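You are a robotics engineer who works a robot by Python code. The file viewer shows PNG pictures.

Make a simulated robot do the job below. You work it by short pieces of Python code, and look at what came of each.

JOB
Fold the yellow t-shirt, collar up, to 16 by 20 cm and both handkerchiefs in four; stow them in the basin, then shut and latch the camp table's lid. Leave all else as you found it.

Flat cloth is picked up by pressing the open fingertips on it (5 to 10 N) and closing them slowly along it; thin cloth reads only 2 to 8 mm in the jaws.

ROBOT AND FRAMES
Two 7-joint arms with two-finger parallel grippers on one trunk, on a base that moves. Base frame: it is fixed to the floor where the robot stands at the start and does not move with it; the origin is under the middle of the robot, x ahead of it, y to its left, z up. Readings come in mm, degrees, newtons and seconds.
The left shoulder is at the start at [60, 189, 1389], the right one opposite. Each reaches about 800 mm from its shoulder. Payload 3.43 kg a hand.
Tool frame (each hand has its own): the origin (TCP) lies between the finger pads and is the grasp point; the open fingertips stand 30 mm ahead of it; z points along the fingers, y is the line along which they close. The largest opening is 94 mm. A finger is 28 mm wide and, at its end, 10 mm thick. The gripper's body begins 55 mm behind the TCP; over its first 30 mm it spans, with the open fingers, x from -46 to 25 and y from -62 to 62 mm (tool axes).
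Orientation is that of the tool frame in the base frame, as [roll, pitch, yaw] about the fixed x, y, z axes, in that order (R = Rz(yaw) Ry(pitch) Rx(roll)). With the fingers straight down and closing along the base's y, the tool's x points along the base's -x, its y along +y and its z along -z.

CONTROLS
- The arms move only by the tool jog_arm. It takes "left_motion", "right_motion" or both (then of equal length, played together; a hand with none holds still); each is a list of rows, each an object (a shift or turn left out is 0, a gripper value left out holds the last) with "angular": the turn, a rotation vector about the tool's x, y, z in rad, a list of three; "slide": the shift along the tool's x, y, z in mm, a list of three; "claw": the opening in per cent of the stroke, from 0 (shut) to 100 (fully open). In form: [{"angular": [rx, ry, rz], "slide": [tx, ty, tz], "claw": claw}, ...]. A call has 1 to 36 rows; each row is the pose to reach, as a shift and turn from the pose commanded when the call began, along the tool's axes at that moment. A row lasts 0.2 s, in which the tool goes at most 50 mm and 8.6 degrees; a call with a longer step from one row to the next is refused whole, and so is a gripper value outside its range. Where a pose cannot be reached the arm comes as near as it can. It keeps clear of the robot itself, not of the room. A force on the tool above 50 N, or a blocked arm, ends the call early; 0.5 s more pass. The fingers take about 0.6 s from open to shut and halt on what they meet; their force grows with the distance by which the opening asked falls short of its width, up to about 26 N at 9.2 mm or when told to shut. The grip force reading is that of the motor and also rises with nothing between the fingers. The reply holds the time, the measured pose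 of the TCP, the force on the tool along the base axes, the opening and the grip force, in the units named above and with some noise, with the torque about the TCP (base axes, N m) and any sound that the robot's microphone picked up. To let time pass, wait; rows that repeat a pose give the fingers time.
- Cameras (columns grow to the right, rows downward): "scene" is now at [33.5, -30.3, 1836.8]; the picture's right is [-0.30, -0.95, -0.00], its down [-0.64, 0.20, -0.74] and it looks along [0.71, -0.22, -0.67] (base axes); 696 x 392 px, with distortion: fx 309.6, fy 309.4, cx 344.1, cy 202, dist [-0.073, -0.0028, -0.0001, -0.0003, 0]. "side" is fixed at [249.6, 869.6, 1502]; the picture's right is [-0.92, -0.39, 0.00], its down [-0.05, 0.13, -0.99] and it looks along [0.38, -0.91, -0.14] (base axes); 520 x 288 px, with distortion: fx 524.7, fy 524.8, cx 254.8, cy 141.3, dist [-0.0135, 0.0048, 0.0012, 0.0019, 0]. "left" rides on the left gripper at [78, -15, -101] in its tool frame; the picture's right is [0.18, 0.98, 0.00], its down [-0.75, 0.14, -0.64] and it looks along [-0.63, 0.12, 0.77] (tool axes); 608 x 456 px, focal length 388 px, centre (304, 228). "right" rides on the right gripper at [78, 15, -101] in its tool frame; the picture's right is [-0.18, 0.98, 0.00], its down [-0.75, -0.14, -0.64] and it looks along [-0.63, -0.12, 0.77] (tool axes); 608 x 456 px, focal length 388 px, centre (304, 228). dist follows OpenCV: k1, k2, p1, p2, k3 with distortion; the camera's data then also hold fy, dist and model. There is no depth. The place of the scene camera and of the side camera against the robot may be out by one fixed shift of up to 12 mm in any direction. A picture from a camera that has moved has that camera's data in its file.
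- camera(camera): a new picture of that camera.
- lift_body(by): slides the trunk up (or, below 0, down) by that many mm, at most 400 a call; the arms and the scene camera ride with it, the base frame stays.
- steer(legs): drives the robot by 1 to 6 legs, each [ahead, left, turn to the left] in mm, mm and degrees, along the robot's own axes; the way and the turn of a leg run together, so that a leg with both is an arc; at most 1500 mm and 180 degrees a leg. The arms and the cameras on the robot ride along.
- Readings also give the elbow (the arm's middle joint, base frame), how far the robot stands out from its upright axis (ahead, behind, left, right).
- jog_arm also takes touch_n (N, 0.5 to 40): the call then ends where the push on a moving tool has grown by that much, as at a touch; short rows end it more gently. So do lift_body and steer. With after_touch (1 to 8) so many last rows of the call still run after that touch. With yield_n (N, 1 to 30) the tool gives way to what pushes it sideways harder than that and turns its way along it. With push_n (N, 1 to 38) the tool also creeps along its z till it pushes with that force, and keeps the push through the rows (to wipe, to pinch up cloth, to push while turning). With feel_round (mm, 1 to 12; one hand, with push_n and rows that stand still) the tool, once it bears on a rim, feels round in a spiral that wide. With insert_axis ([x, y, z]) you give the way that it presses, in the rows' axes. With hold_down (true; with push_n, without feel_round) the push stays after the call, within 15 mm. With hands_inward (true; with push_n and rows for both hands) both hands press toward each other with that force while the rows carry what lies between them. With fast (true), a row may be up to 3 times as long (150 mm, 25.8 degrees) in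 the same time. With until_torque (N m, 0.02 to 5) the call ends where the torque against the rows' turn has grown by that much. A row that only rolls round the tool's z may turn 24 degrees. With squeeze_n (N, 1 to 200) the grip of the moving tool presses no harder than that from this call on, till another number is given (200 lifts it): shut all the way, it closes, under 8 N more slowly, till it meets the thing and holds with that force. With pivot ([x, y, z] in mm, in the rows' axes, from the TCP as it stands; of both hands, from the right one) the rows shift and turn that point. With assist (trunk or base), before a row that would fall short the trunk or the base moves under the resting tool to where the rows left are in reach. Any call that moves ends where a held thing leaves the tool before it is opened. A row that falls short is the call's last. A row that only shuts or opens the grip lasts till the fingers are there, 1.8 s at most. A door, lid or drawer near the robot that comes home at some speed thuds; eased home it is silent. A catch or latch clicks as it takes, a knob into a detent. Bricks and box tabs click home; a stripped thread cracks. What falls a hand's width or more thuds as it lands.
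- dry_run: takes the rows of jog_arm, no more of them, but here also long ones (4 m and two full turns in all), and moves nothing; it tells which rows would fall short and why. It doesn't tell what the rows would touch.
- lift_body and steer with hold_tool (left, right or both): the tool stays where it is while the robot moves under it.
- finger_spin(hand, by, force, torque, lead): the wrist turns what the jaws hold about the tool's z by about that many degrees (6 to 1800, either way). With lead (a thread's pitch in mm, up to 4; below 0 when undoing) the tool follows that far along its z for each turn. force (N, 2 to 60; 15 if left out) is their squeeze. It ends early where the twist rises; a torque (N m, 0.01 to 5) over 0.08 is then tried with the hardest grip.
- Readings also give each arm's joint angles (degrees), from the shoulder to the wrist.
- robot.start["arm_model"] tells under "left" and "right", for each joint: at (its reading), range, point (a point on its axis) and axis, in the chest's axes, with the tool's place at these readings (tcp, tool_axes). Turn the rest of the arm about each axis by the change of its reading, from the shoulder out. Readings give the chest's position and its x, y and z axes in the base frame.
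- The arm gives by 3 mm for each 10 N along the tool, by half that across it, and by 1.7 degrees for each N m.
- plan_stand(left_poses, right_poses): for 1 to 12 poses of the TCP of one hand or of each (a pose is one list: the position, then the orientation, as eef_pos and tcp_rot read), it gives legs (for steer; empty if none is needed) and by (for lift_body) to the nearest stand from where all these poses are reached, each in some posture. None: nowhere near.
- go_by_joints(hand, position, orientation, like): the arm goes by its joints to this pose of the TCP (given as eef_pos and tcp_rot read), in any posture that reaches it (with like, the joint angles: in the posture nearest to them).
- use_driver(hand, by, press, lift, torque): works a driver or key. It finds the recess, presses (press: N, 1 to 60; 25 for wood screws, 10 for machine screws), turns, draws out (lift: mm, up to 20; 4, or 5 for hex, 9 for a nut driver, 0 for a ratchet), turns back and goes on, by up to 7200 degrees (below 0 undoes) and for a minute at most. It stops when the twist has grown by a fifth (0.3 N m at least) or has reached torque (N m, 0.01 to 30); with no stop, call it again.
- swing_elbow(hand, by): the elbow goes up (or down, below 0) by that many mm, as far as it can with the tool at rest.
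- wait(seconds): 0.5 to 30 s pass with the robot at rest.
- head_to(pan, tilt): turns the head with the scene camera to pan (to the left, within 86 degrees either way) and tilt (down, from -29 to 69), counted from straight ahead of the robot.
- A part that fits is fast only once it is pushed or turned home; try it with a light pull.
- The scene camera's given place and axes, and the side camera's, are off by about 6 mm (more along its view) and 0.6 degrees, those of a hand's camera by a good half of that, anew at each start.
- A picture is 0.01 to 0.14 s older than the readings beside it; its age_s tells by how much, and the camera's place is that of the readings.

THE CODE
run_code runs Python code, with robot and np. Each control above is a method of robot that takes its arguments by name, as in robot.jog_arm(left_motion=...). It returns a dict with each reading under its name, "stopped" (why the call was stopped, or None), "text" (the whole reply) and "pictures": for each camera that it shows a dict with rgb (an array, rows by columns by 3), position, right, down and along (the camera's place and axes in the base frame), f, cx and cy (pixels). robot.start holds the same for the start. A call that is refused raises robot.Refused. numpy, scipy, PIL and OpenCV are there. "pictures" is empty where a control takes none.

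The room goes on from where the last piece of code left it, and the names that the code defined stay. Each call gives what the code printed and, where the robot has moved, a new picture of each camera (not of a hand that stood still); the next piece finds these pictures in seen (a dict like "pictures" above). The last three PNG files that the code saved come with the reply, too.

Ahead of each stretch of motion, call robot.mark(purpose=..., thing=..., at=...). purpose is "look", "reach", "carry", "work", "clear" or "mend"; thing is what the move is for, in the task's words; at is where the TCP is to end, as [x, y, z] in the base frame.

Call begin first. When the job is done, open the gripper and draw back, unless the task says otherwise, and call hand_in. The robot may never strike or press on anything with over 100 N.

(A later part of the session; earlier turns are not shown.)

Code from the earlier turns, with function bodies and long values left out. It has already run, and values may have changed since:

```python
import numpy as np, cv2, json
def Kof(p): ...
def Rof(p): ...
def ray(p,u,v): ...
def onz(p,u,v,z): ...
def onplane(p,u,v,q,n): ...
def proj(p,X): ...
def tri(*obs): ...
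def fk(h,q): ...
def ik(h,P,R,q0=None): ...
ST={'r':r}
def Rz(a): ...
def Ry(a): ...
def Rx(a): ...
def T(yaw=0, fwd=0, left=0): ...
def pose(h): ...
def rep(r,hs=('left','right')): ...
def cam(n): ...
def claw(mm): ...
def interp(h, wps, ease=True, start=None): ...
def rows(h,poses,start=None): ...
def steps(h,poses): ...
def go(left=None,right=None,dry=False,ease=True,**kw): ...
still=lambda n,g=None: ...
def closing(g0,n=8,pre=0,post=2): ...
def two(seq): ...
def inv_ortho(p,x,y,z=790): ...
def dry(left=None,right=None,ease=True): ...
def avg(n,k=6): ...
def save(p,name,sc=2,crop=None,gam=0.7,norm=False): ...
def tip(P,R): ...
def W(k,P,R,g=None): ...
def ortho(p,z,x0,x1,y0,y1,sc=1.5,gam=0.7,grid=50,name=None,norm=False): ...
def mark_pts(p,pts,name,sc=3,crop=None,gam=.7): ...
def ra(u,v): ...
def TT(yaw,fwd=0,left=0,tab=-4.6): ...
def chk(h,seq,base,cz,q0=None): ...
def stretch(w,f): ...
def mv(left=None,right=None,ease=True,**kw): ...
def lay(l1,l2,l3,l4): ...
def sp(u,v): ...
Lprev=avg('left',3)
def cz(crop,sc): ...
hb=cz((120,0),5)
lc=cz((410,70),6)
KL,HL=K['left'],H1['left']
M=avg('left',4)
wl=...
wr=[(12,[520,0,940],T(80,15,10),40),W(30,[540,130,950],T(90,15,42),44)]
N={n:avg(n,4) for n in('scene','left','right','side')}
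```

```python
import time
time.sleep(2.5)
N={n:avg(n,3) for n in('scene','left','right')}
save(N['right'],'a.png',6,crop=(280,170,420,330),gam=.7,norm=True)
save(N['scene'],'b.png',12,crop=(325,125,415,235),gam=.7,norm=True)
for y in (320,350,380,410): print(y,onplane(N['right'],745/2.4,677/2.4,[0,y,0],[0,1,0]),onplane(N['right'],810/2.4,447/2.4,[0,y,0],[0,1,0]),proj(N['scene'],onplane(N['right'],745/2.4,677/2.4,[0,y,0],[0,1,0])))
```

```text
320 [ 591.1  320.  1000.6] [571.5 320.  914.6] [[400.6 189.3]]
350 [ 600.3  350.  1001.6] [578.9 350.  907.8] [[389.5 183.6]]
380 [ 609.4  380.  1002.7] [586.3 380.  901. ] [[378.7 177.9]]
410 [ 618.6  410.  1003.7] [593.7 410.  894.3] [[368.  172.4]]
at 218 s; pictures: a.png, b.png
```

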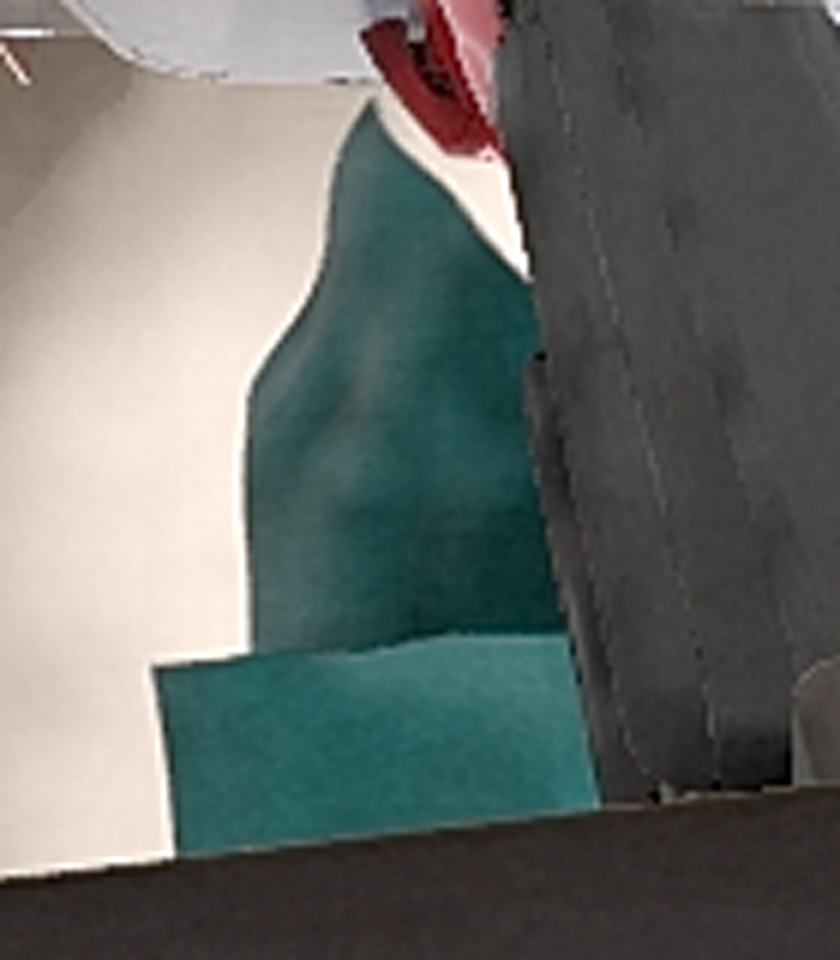

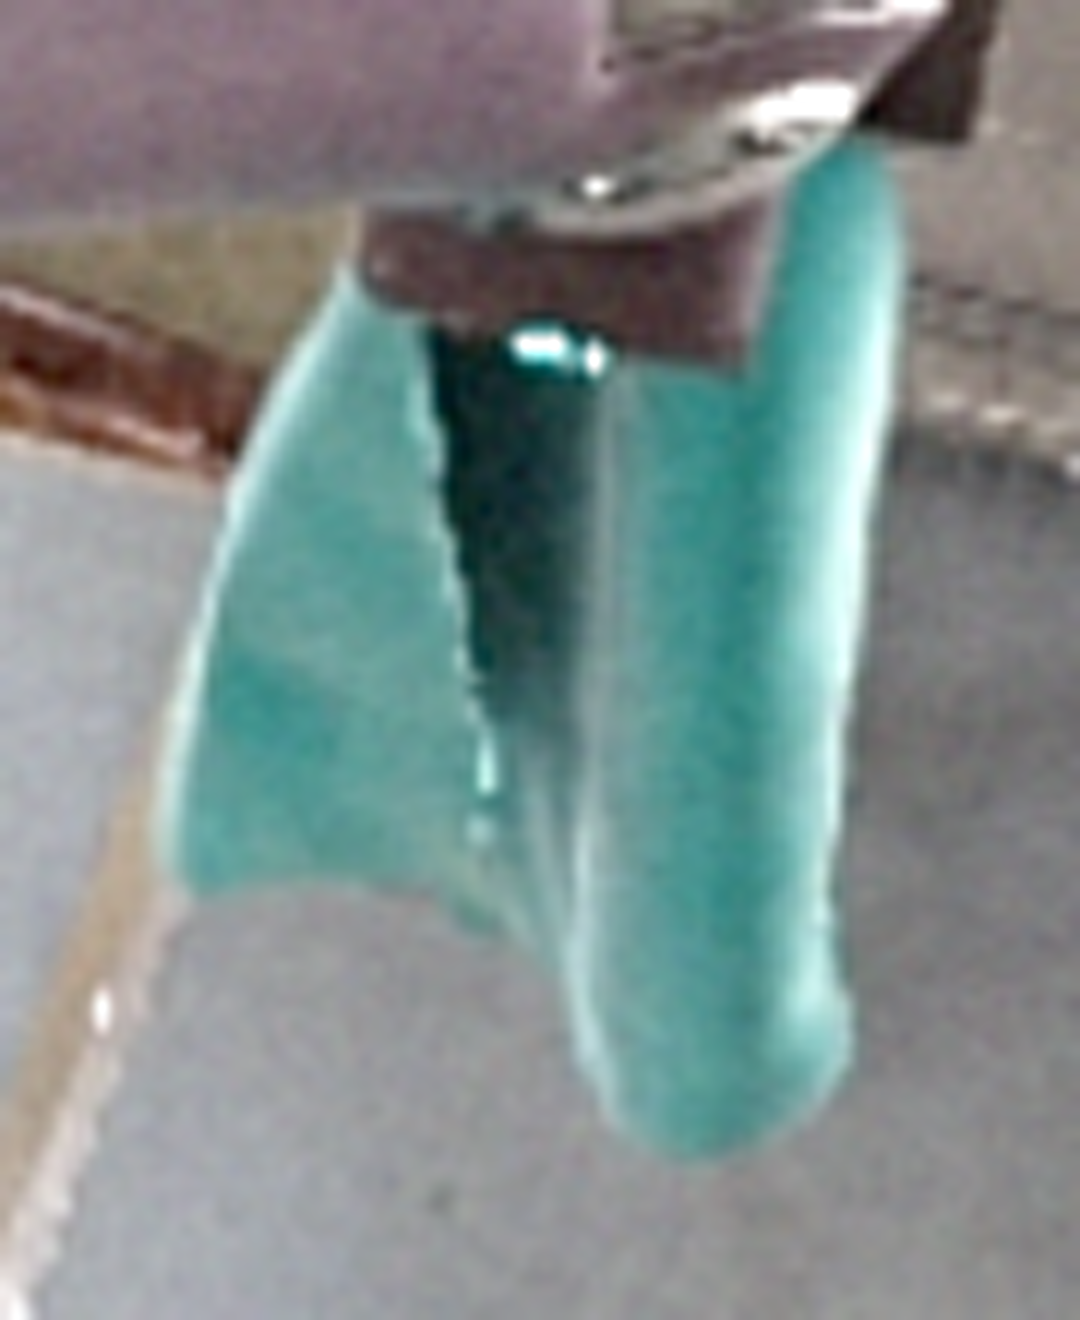

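```python
robot.mark(purpose="reach",thing="teal handkerchief, second corner",at=[525,350,945])
wl=[W(10,[560,410,1190],T(-135,24),0),W(20,[560,420,1155],T(-180,13),0)]
wr=[W(20,[520,230,945],T(90,14,46),40)]
r=mv(wl,wr)
time.sleep(3)
N={n:avg(n,3) for n in('scene','left','right')}
save(N['right'],'a.png',2.4,gam=.7,norm=True)
save(N['scene'],'b.png',9,crop=(315,135,455,275),gam=.7,norm=True)
```

```text
t 223.5 stopped None base [141.3, 335.6, -0.3] chestz 1235.0
  left [553.7, 421.8, 1184.1] [-179.8, -13.6, 0.1] F [0.0, 0.4, 0.1] gap 1.9 15.3 q [-18.0, 3.7, 14.0, 113.1, -7.4, 36.6, -156.2]
  right [512.9, 209.3, 965.1] [-166.2, 46.0, -90.3] F [0.3, -0.6, 0.2] gap 40.9 0.0 q [16.1, 2.9, 88.6, 72.7, 78.6, 48.7, -171.8]
  >> left joints allow a turn about the tool's z of: [10.0, -330.0]
  >> right joints allow a turn about the tool's z of: [360.0, 0.0]
at 225 s; pictures: scene, right, left, side, a.png, b.png
```

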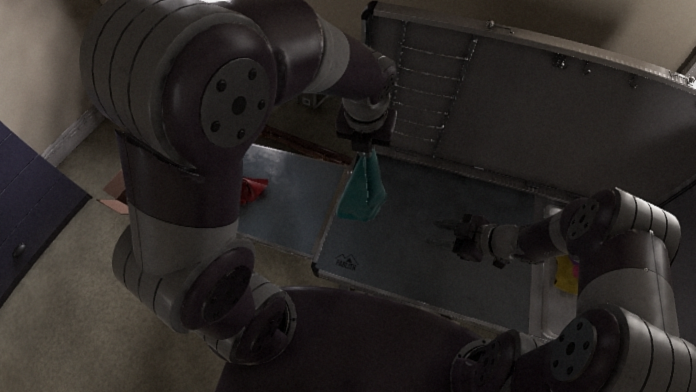

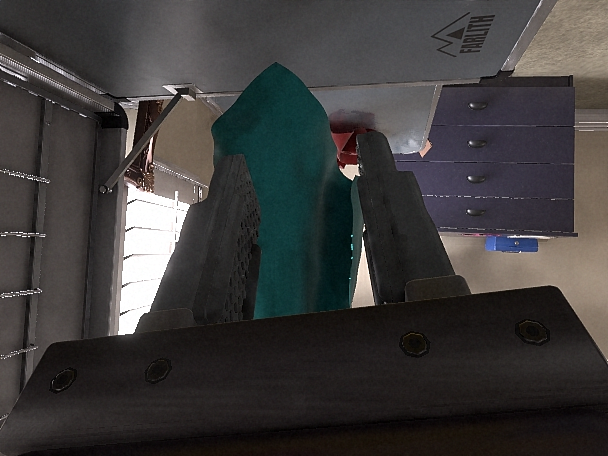

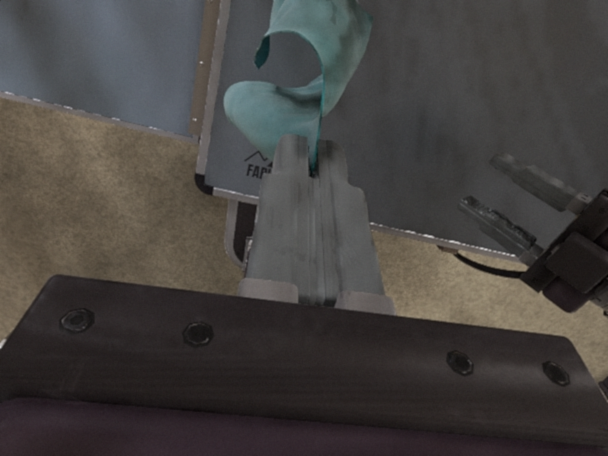

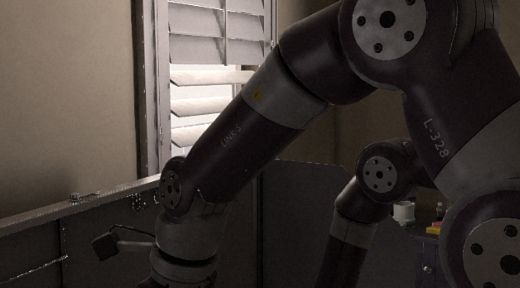

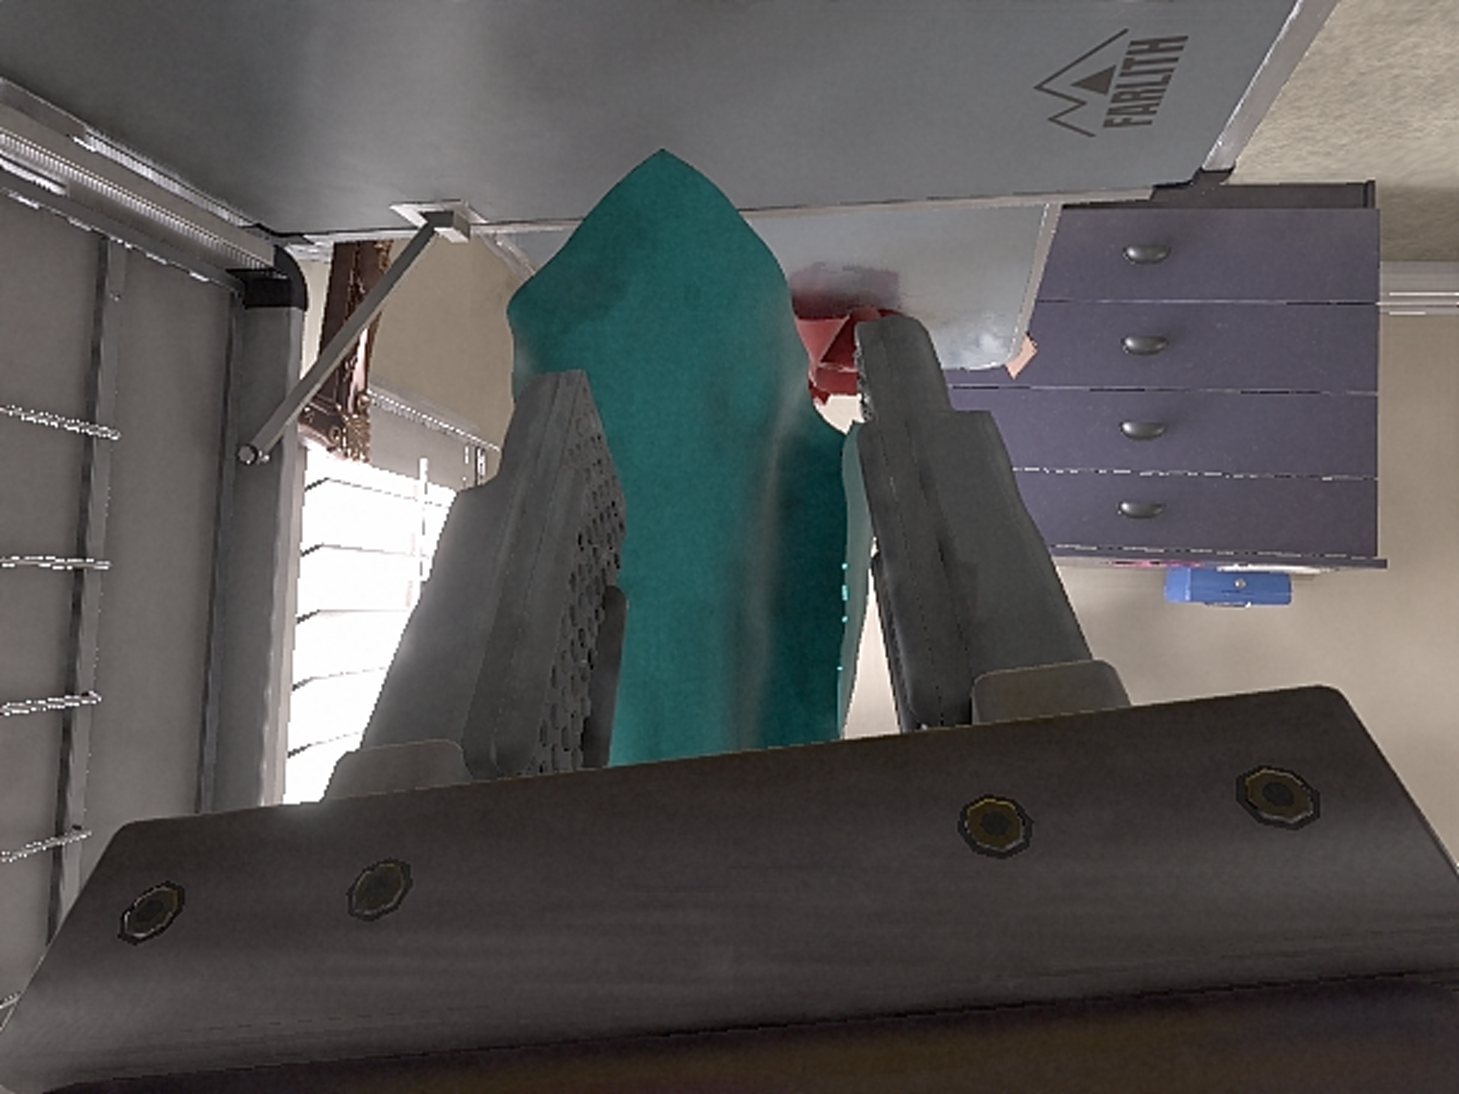

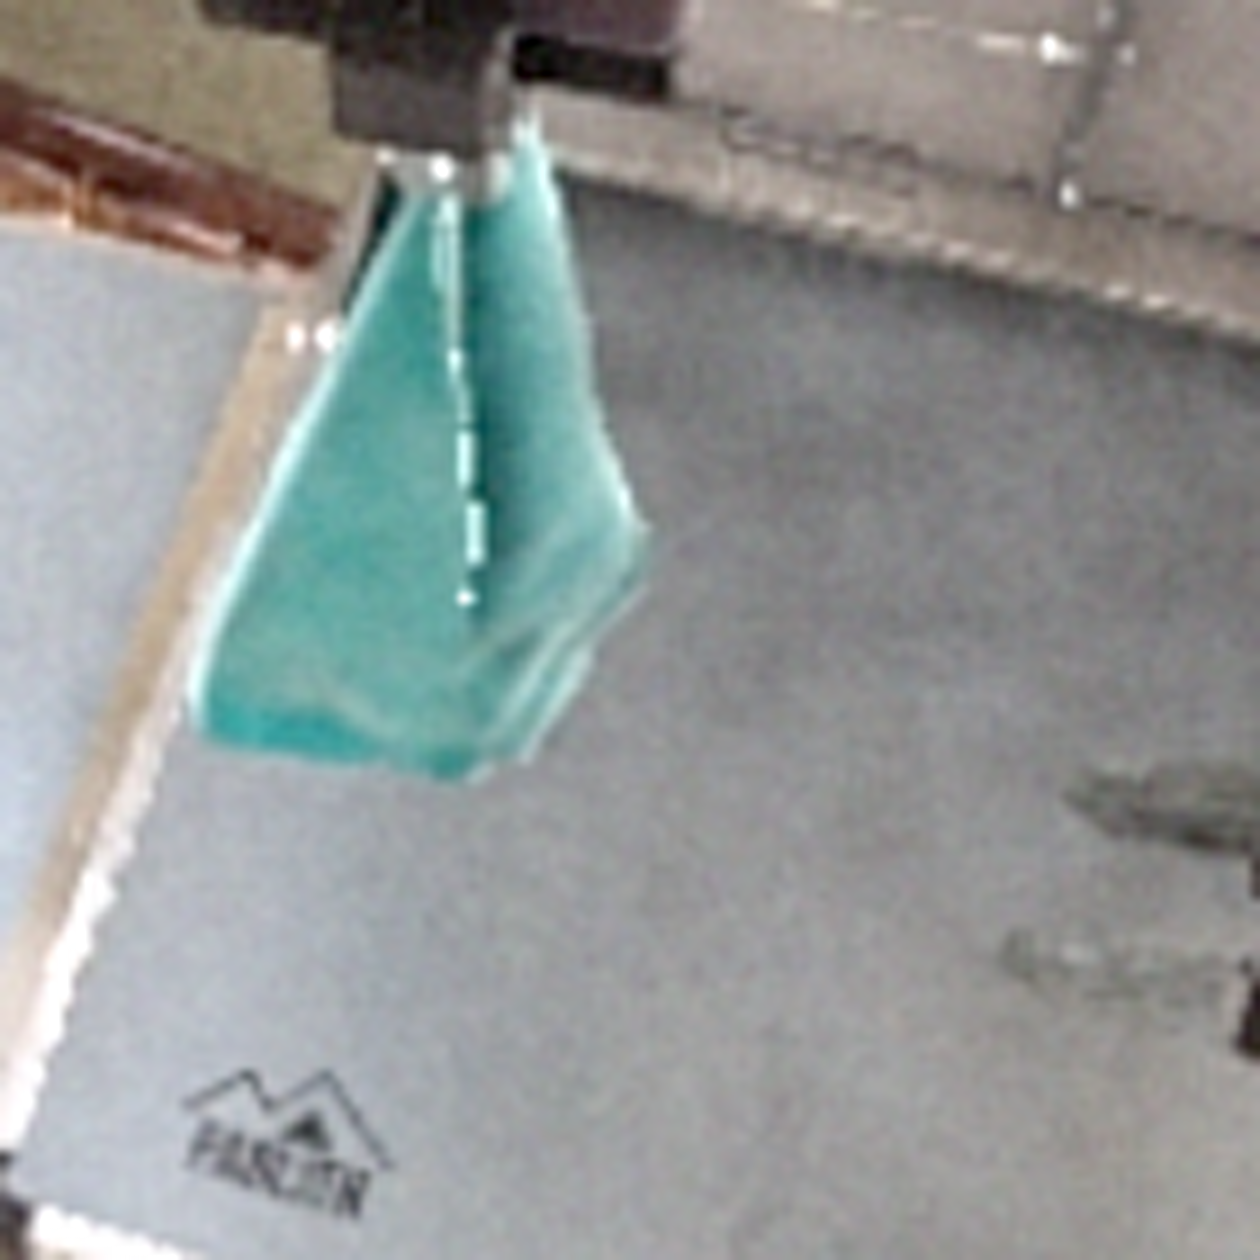

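```python
sp=cz((315,135),9)
def scene_fix(p,off=(-4,7,0)):
    q=dict(p);q['position']=np.array(p['position'])+np.array(off);return q
# calibrate the scene camera on the right hand's finger tips
P,R=pose('right');g=ST['r']['right_finger_gap']
for s_ in(1,-1): print('tip',P+30*R[:,2]+s_*(g/2+5)*R[:,1],(proj(N['scene'],P+30*R[:,2]+s_*(g/2+5)*R[:,1])[0]-[315,135]+.5)*9)
print('B',tri((N['right'],848/2.4,433/2.4),(N['scene'],*sp(470,778))))
print('edge',tri((N['right'],844/2.4,595/2.4),(N['scene'],*sp(467,600))))
print('bottom',tri((N['right'],662/2.4,150/2.4),(N['scene'],*sp(525,762))))
save(N['right'],'a.png',8,crop=(320,140,400,320),gam=.6,norm=True)
save(N['left'],'b.png',5,crop=(200,0,400,200),gam=.8,norm=True)
```

```text
tip [495.5 234.7 940.6] [985.7 957.6]
tip [544.9 225.7 949.1] [1046.7  796.9]
B (array([526.3, 386.3, 922.4]), [3.5, 3.5])
edge (array([538.5, 397.8, 980.6]), [7.8, 7.8])
bottom (array([587.7, 374. , 825.7]), [5.8, 5.8])
at 225 s; pictures: a.png, b.png
```

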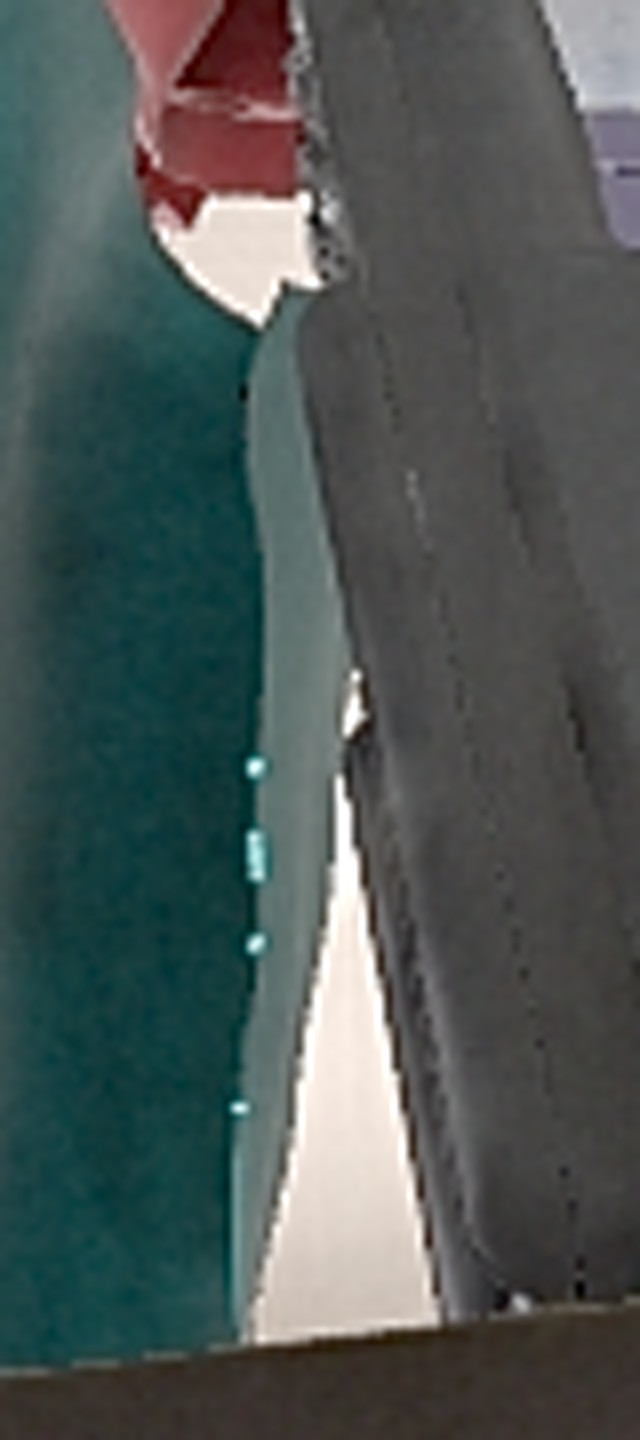

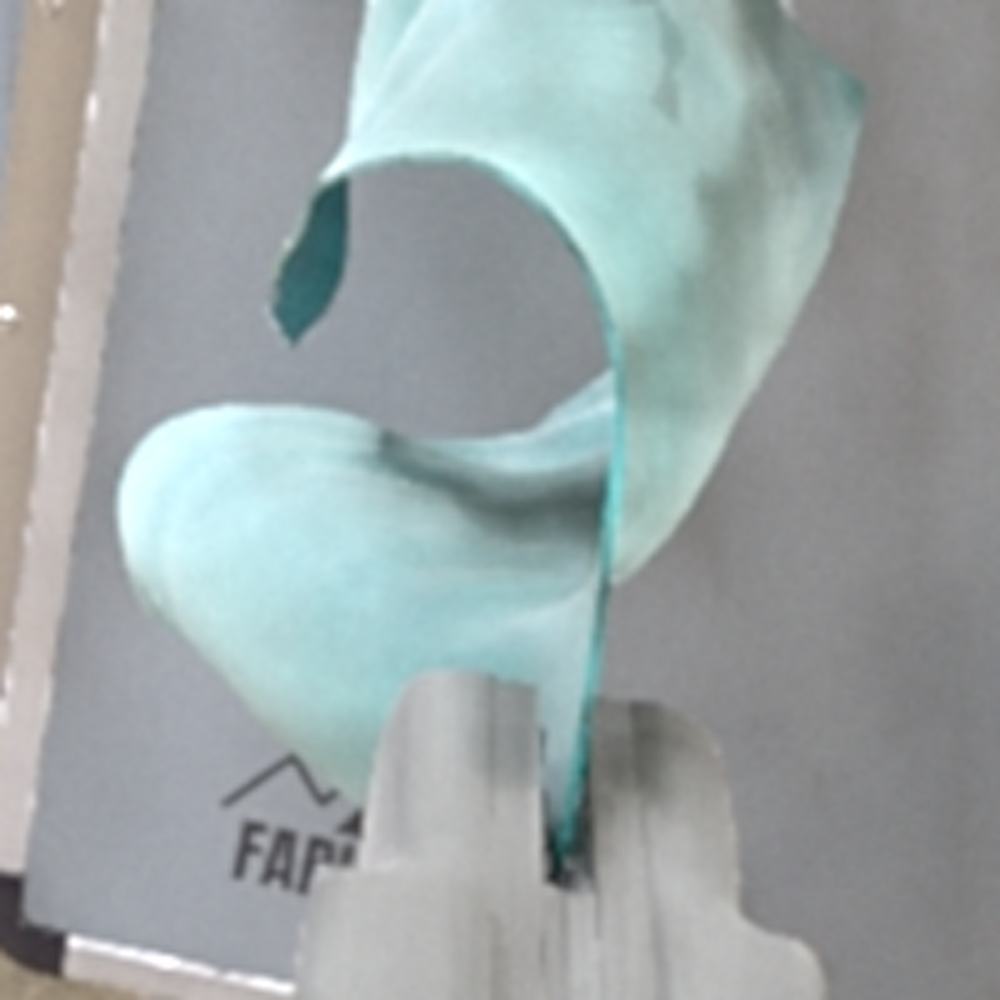

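```python
RG=T(90,10,48)
r=mv(None,[W(12,[524,372,928],RG,26)])
N={n:avg(n,3) for n in('scene','left','right')}
save(N['right'],'a.png',4,crop=(180,20,440,300),gam=.6,norm=True)
save(N['scene'],'b.png',12,crop=(325,165,425,255),gam=.7,norm=True)
```

```text
t 227.8 stopped None base [141.3, 335.6, -0.3] chestz 1234.9
  right [518.5, 351.0, 948.0] [-169.7, 47.8, -89.6] F [0.3, -0.3, 0.0] gap 26.7 0.0 q [-11.7, 9.5, 89.1, 65.1, 99.9, 43.7, -167.7]
  >> right joints allow a turn about the tool's z of: [360.0, -10.0]
at 228 s; pictures: scene, right, side, a.png, b.png
```

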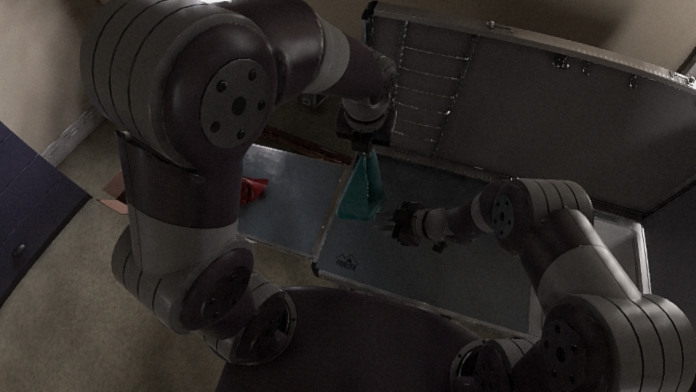

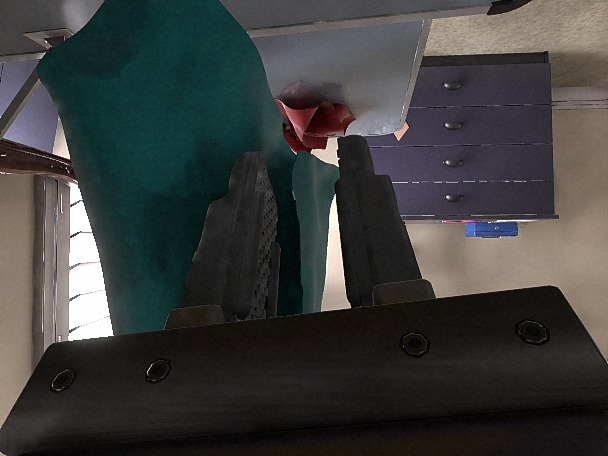

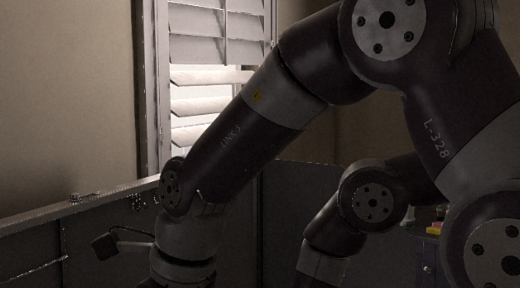

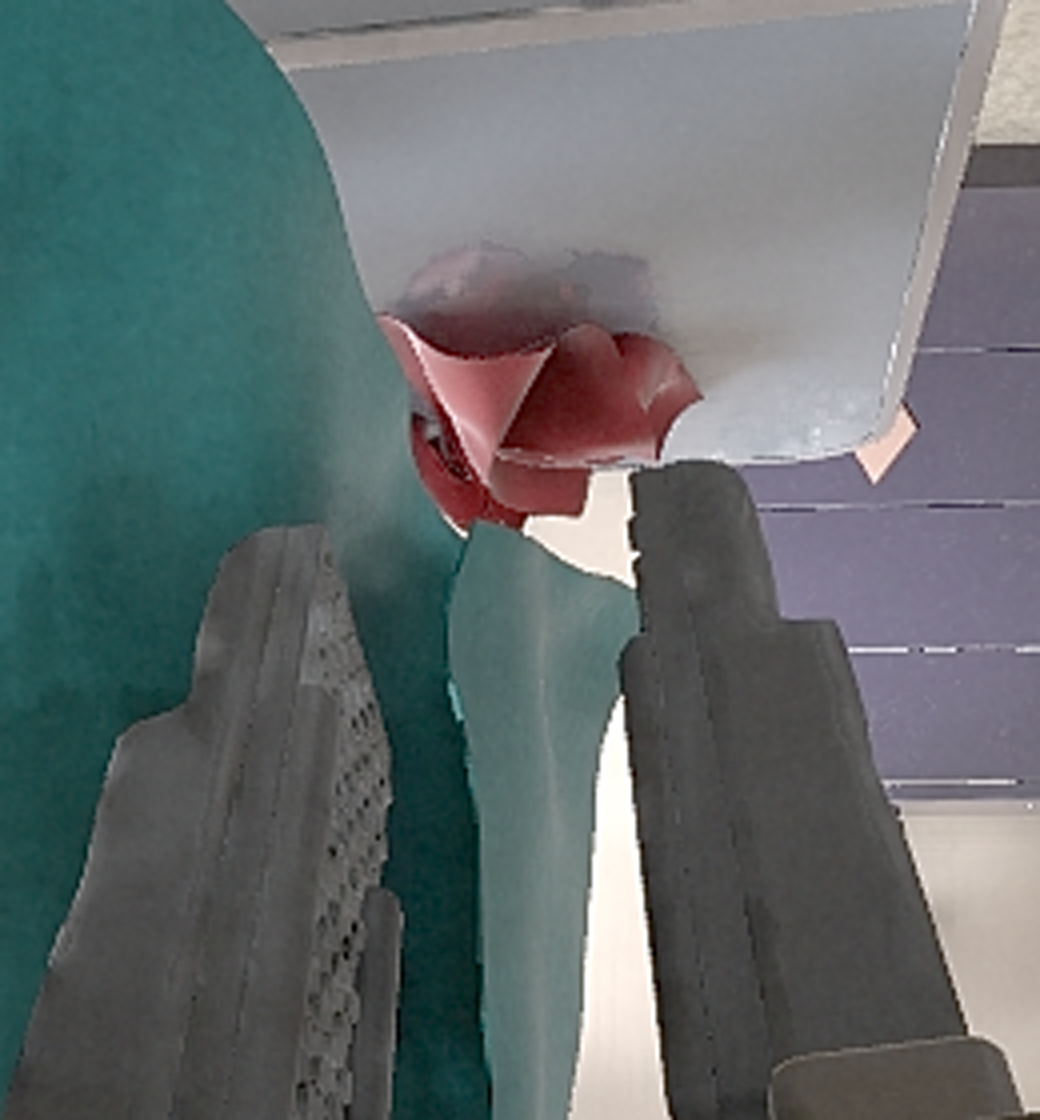

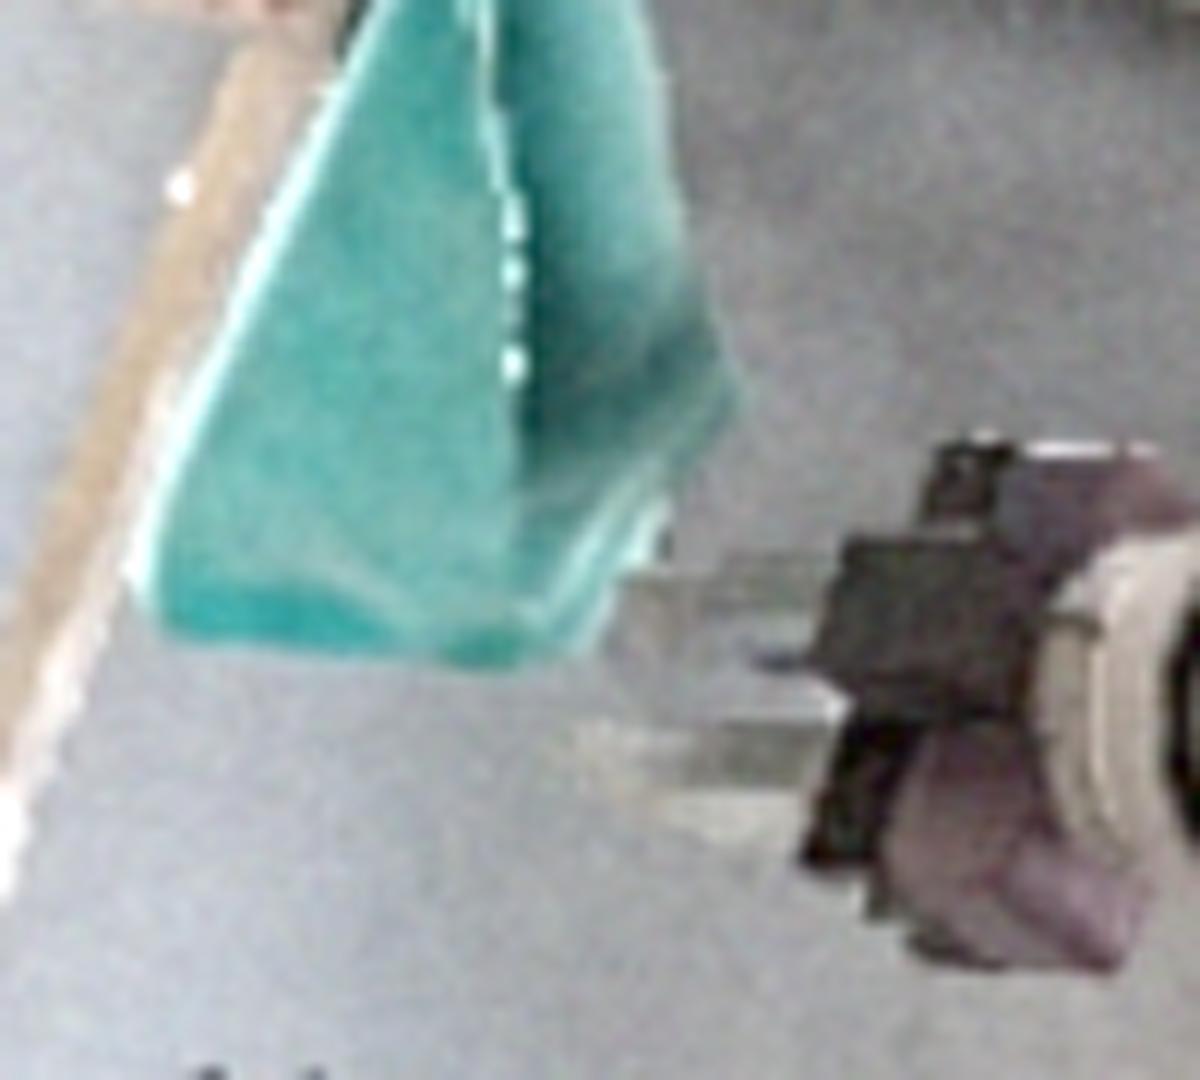

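```python
sp=cz((325,165),12);rp=cz((180,20),4)
Bc,e=tri((N['right'],*rp(478,522)),(scene_fix(N['scene'],(-2,5,0)),*sp(515,668)));print(Bc,e)
r=mv(None,[W(6,Bc+[2,20,-1],RG,26)])
save(avg('right',2),'a.png',4,crop=(180,20,440,300),gam=.6,norm=True)
r=rep(robot.jog_arm(right_motion=[{'slide':[0,0,0],'claw':claw(g)} for g in(12,0)],squeeze_n=14),['right'])
save(avg('right',2),'b.png',4,crop=(180,20,440,300),gam=.6,norm=True)
save(avg('scene',3),'c.png',12,crop=(325,165,425,255),gam=.7,norm=True)
```

```text
[528.4 390.9 916.3] [1.8, 1.8]
t 229.5 stopped None base [141.3, 335.6, -0.3] chestz 1234.9
  right [525.5, 388.6, 934.9] [-170.0, 48.3, -89.8] F [-0.1, -0.1, -0.3] gap 26.7 0.1 q [-18.3, 15.4, 88.3, 58.5, 104.9, 42.0, -165.8]
  >> right joints allow a turn about the tool's z of: [360.0, -10.0]
t 230.7 stopped None base [141.3, 335.6, -0.3] chestz 1234.9
  right [525.7, 388.1, 934.9] [-170.4, 48.3, -90.1] F [0.1, -0.4, 0.2] gap 1.9 10.4 q [-18.1, 15.5, 88.0, 58.6, 104.5, 42.0, -165.4]
  >> right joints allow a turn about the tool's z of: [360.0, -10.0]
at 231 s; pictures: scene, right, side, a.png, b.png, c.png
```

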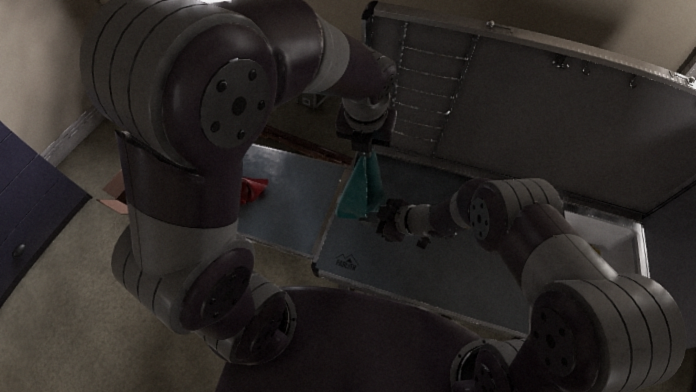

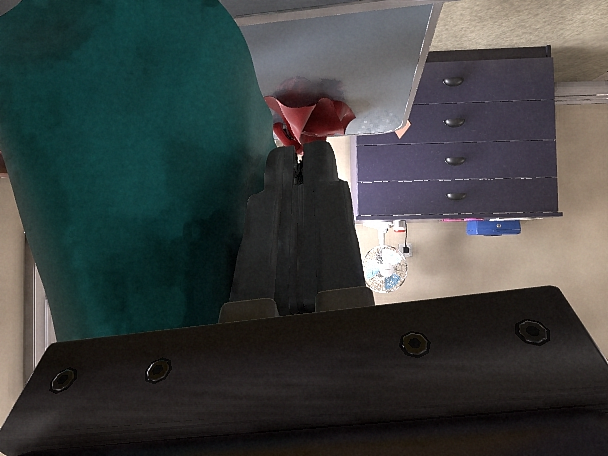

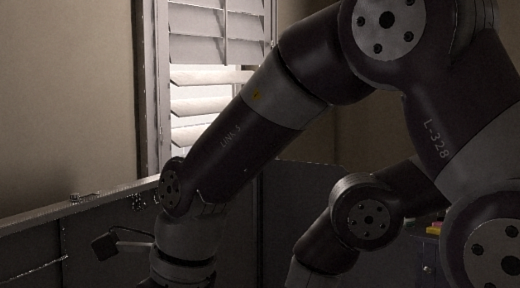

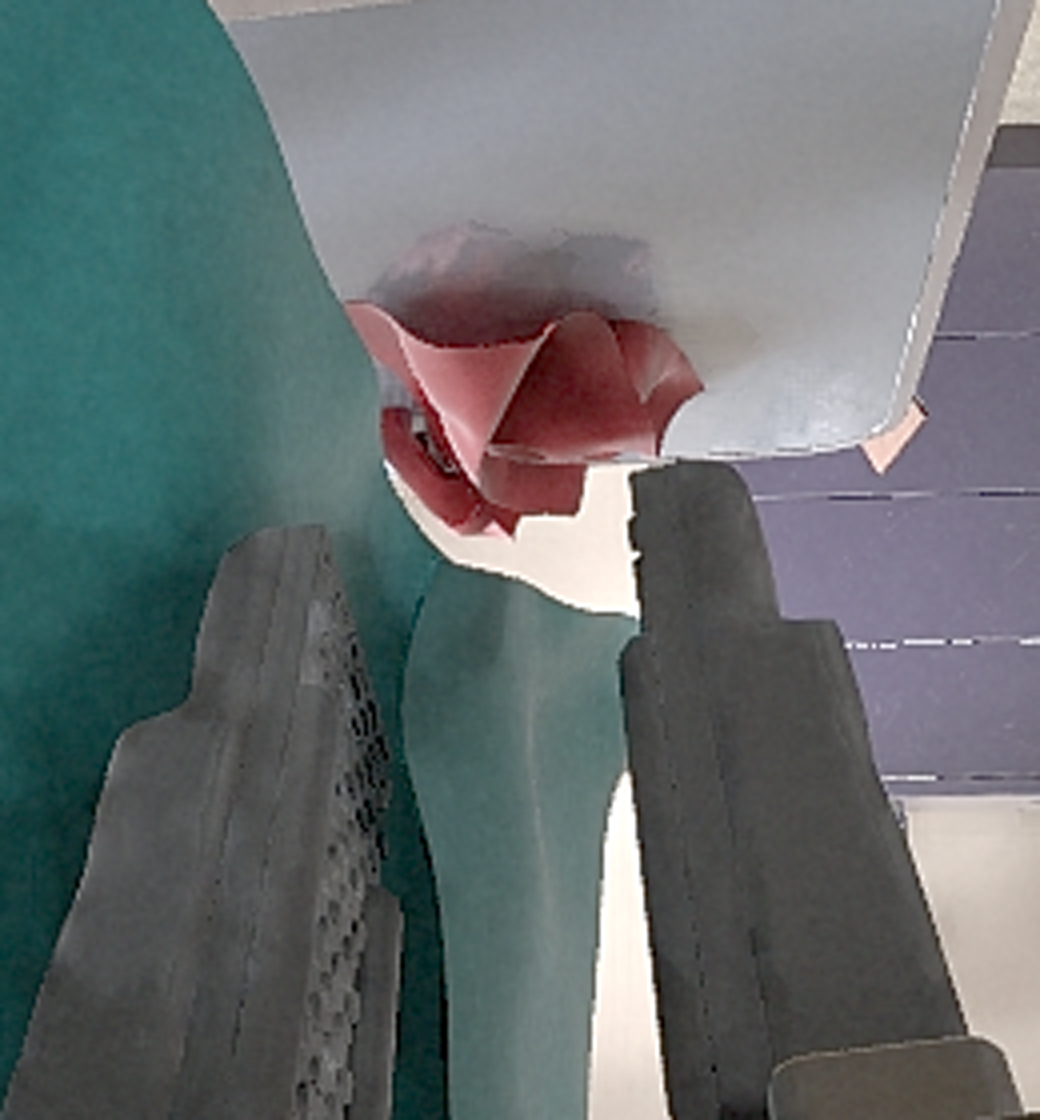

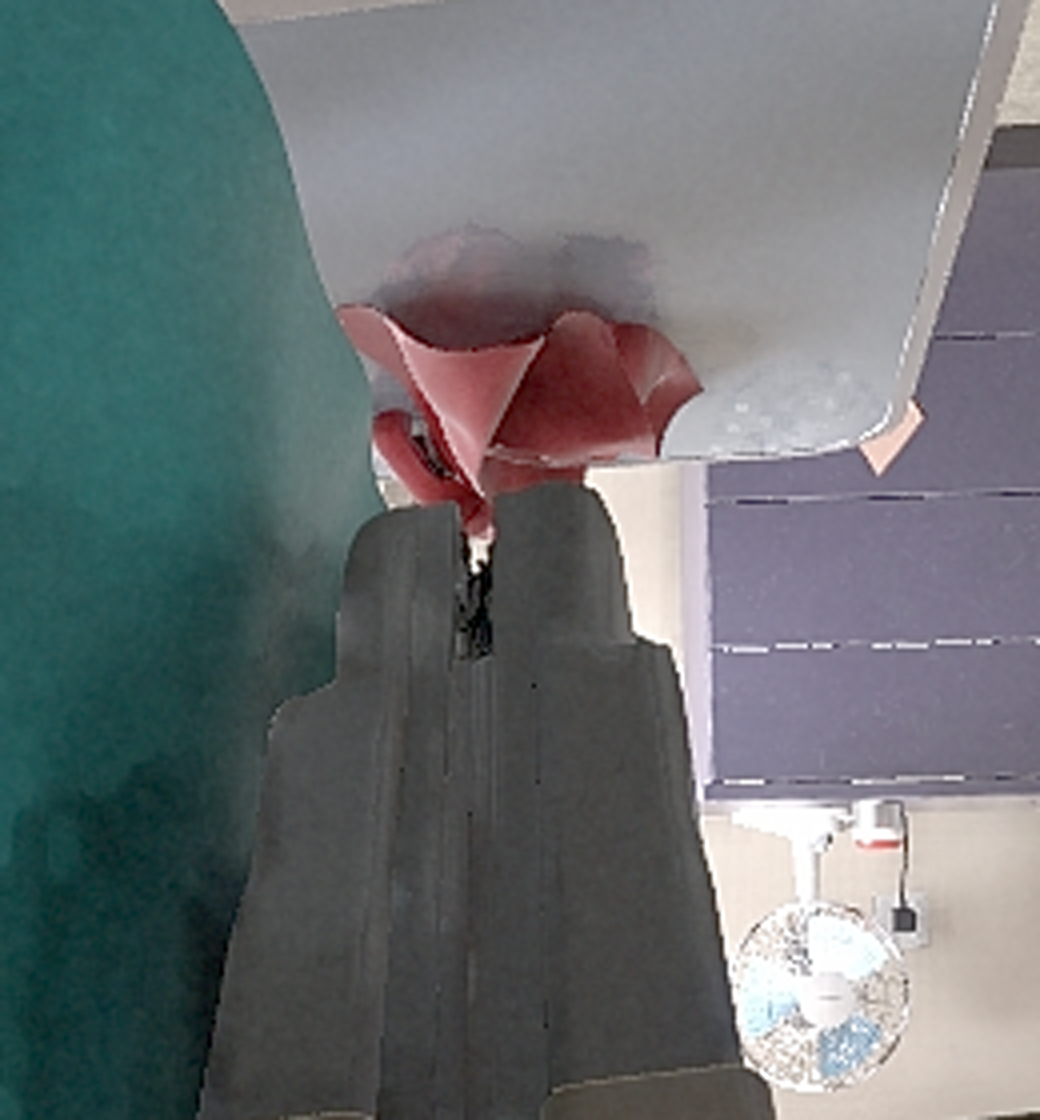

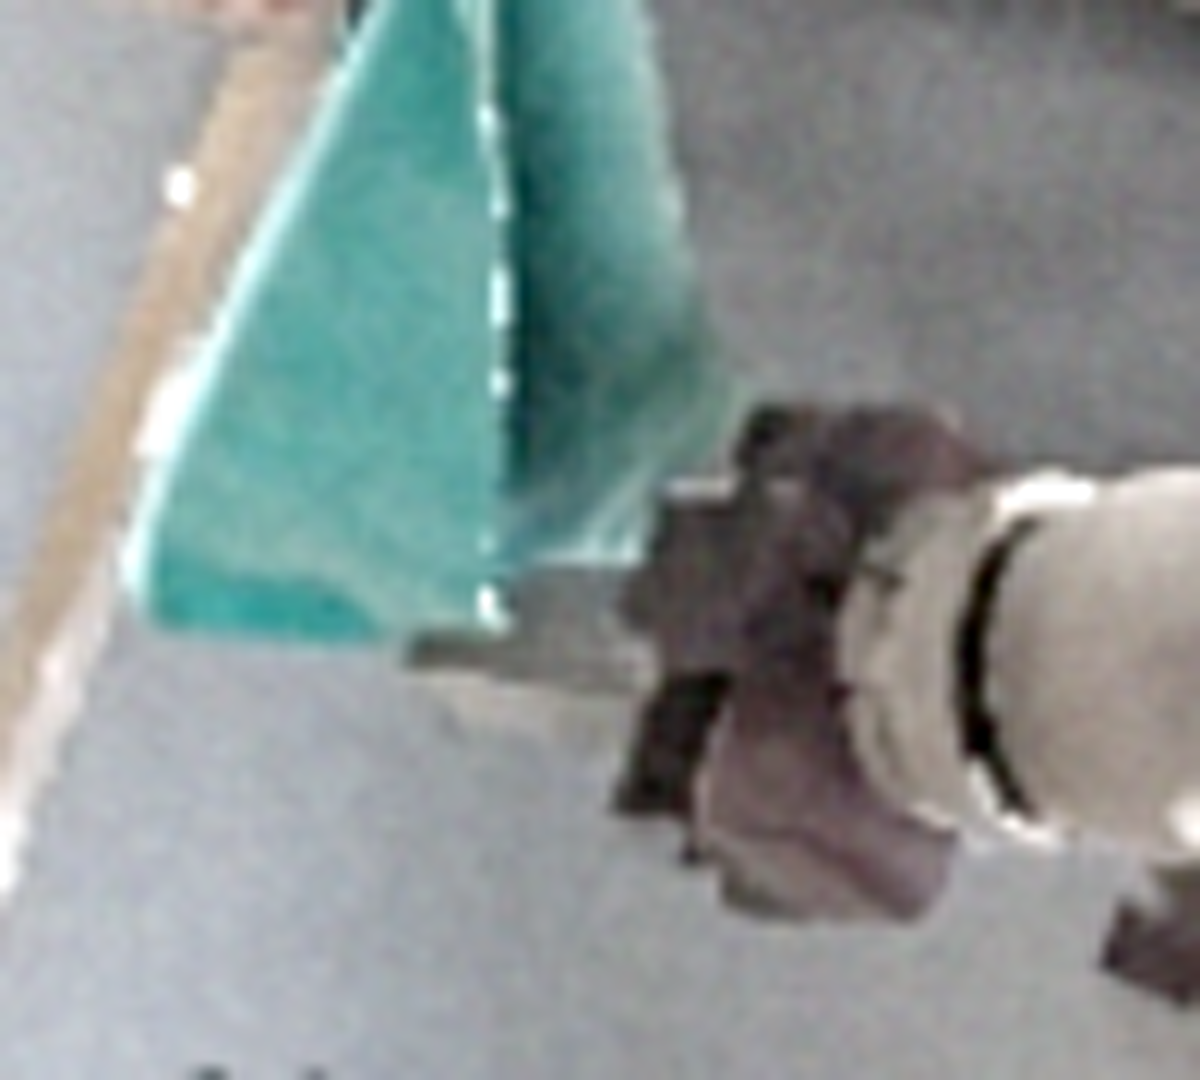

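```python
import inspect
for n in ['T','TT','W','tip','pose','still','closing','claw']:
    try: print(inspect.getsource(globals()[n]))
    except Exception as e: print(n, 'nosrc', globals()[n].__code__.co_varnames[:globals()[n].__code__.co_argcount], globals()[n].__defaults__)
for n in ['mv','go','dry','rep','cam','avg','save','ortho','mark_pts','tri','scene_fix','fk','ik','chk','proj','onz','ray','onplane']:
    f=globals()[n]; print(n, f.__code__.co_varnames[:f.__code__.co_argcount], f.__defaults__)
r=ST['r']
print(r['text'])
s=cam('scene'); save(s,'s.png',2)
d=cam('side'); save(d,'d.png',2)
```

```text
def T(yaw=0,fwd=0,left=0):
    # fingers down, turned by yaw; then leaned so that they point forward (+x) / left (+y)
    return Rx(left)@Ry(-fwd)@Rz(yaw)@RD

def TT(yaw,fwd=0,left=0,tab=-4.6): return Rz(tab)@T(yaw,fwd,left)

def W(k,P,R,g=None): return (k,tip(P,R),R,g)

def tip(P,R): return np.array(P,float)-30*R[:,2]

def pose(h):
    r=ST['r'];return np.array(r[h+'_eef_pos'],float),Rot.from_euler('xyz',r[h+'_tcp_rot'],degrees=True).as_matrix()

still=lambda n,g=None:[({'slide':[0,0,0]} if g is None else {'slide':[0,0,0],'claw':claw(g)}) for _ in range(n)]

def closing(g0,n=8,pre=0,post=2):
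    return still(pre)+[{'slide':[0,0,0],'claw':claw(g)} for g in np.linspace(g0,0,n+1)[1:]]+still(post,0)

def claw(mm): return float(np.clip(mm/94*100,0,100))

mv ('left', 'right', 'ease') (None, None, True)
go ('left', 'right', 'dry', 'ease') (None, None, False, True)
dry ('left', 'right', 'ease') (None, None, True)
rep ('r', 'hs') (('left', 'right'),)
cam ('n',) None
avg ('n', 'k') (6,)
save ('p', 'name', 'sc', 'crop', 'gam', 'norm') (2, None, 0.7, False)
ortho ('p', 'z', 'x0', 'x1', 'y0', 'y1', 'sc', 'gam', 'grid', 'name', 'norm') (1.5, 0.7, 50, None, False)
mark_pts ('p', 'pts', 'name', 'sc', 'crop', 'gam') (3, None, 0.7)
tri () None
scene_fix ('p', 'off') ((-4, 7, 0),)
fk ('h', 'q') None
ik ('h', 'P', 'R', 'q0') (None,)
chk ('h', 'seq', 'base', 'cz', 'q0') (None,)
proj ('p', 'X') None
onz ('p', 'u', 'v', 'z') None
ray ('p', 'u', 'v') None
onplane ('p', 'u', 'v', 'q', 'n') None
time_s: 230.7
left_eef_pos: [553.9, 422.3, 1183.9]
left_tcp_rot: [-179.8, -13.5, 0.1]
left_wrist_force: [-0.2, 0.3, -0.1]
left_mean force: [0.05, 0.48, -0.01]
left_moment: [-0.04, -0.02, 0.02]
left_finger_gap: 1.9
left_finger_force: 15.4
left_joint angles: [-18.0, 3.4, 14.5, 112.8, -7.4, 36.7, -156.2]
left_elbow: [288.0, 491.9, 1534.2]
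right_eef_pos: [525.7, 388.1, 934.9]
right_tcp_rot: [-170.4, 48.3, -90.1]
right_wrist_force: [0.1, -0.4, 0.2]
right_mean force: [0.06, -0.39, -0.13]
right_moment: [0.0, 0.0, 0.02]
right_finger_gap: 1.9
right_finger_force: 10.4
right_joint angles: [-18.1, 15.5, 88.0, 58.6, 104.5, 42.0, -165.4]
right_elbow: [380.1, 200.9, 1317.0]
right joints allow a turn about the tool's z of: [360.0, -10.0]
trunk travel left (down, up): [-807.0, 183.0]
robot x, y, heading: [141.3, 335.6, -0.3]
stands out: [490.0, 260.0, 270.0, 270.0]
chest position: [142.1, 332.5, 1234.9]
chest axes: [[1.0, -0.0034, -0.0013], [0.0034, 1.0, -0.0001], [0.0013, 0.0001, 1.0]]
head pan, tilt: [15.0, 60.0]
at 231 s; pictures: s.png, d.png
```

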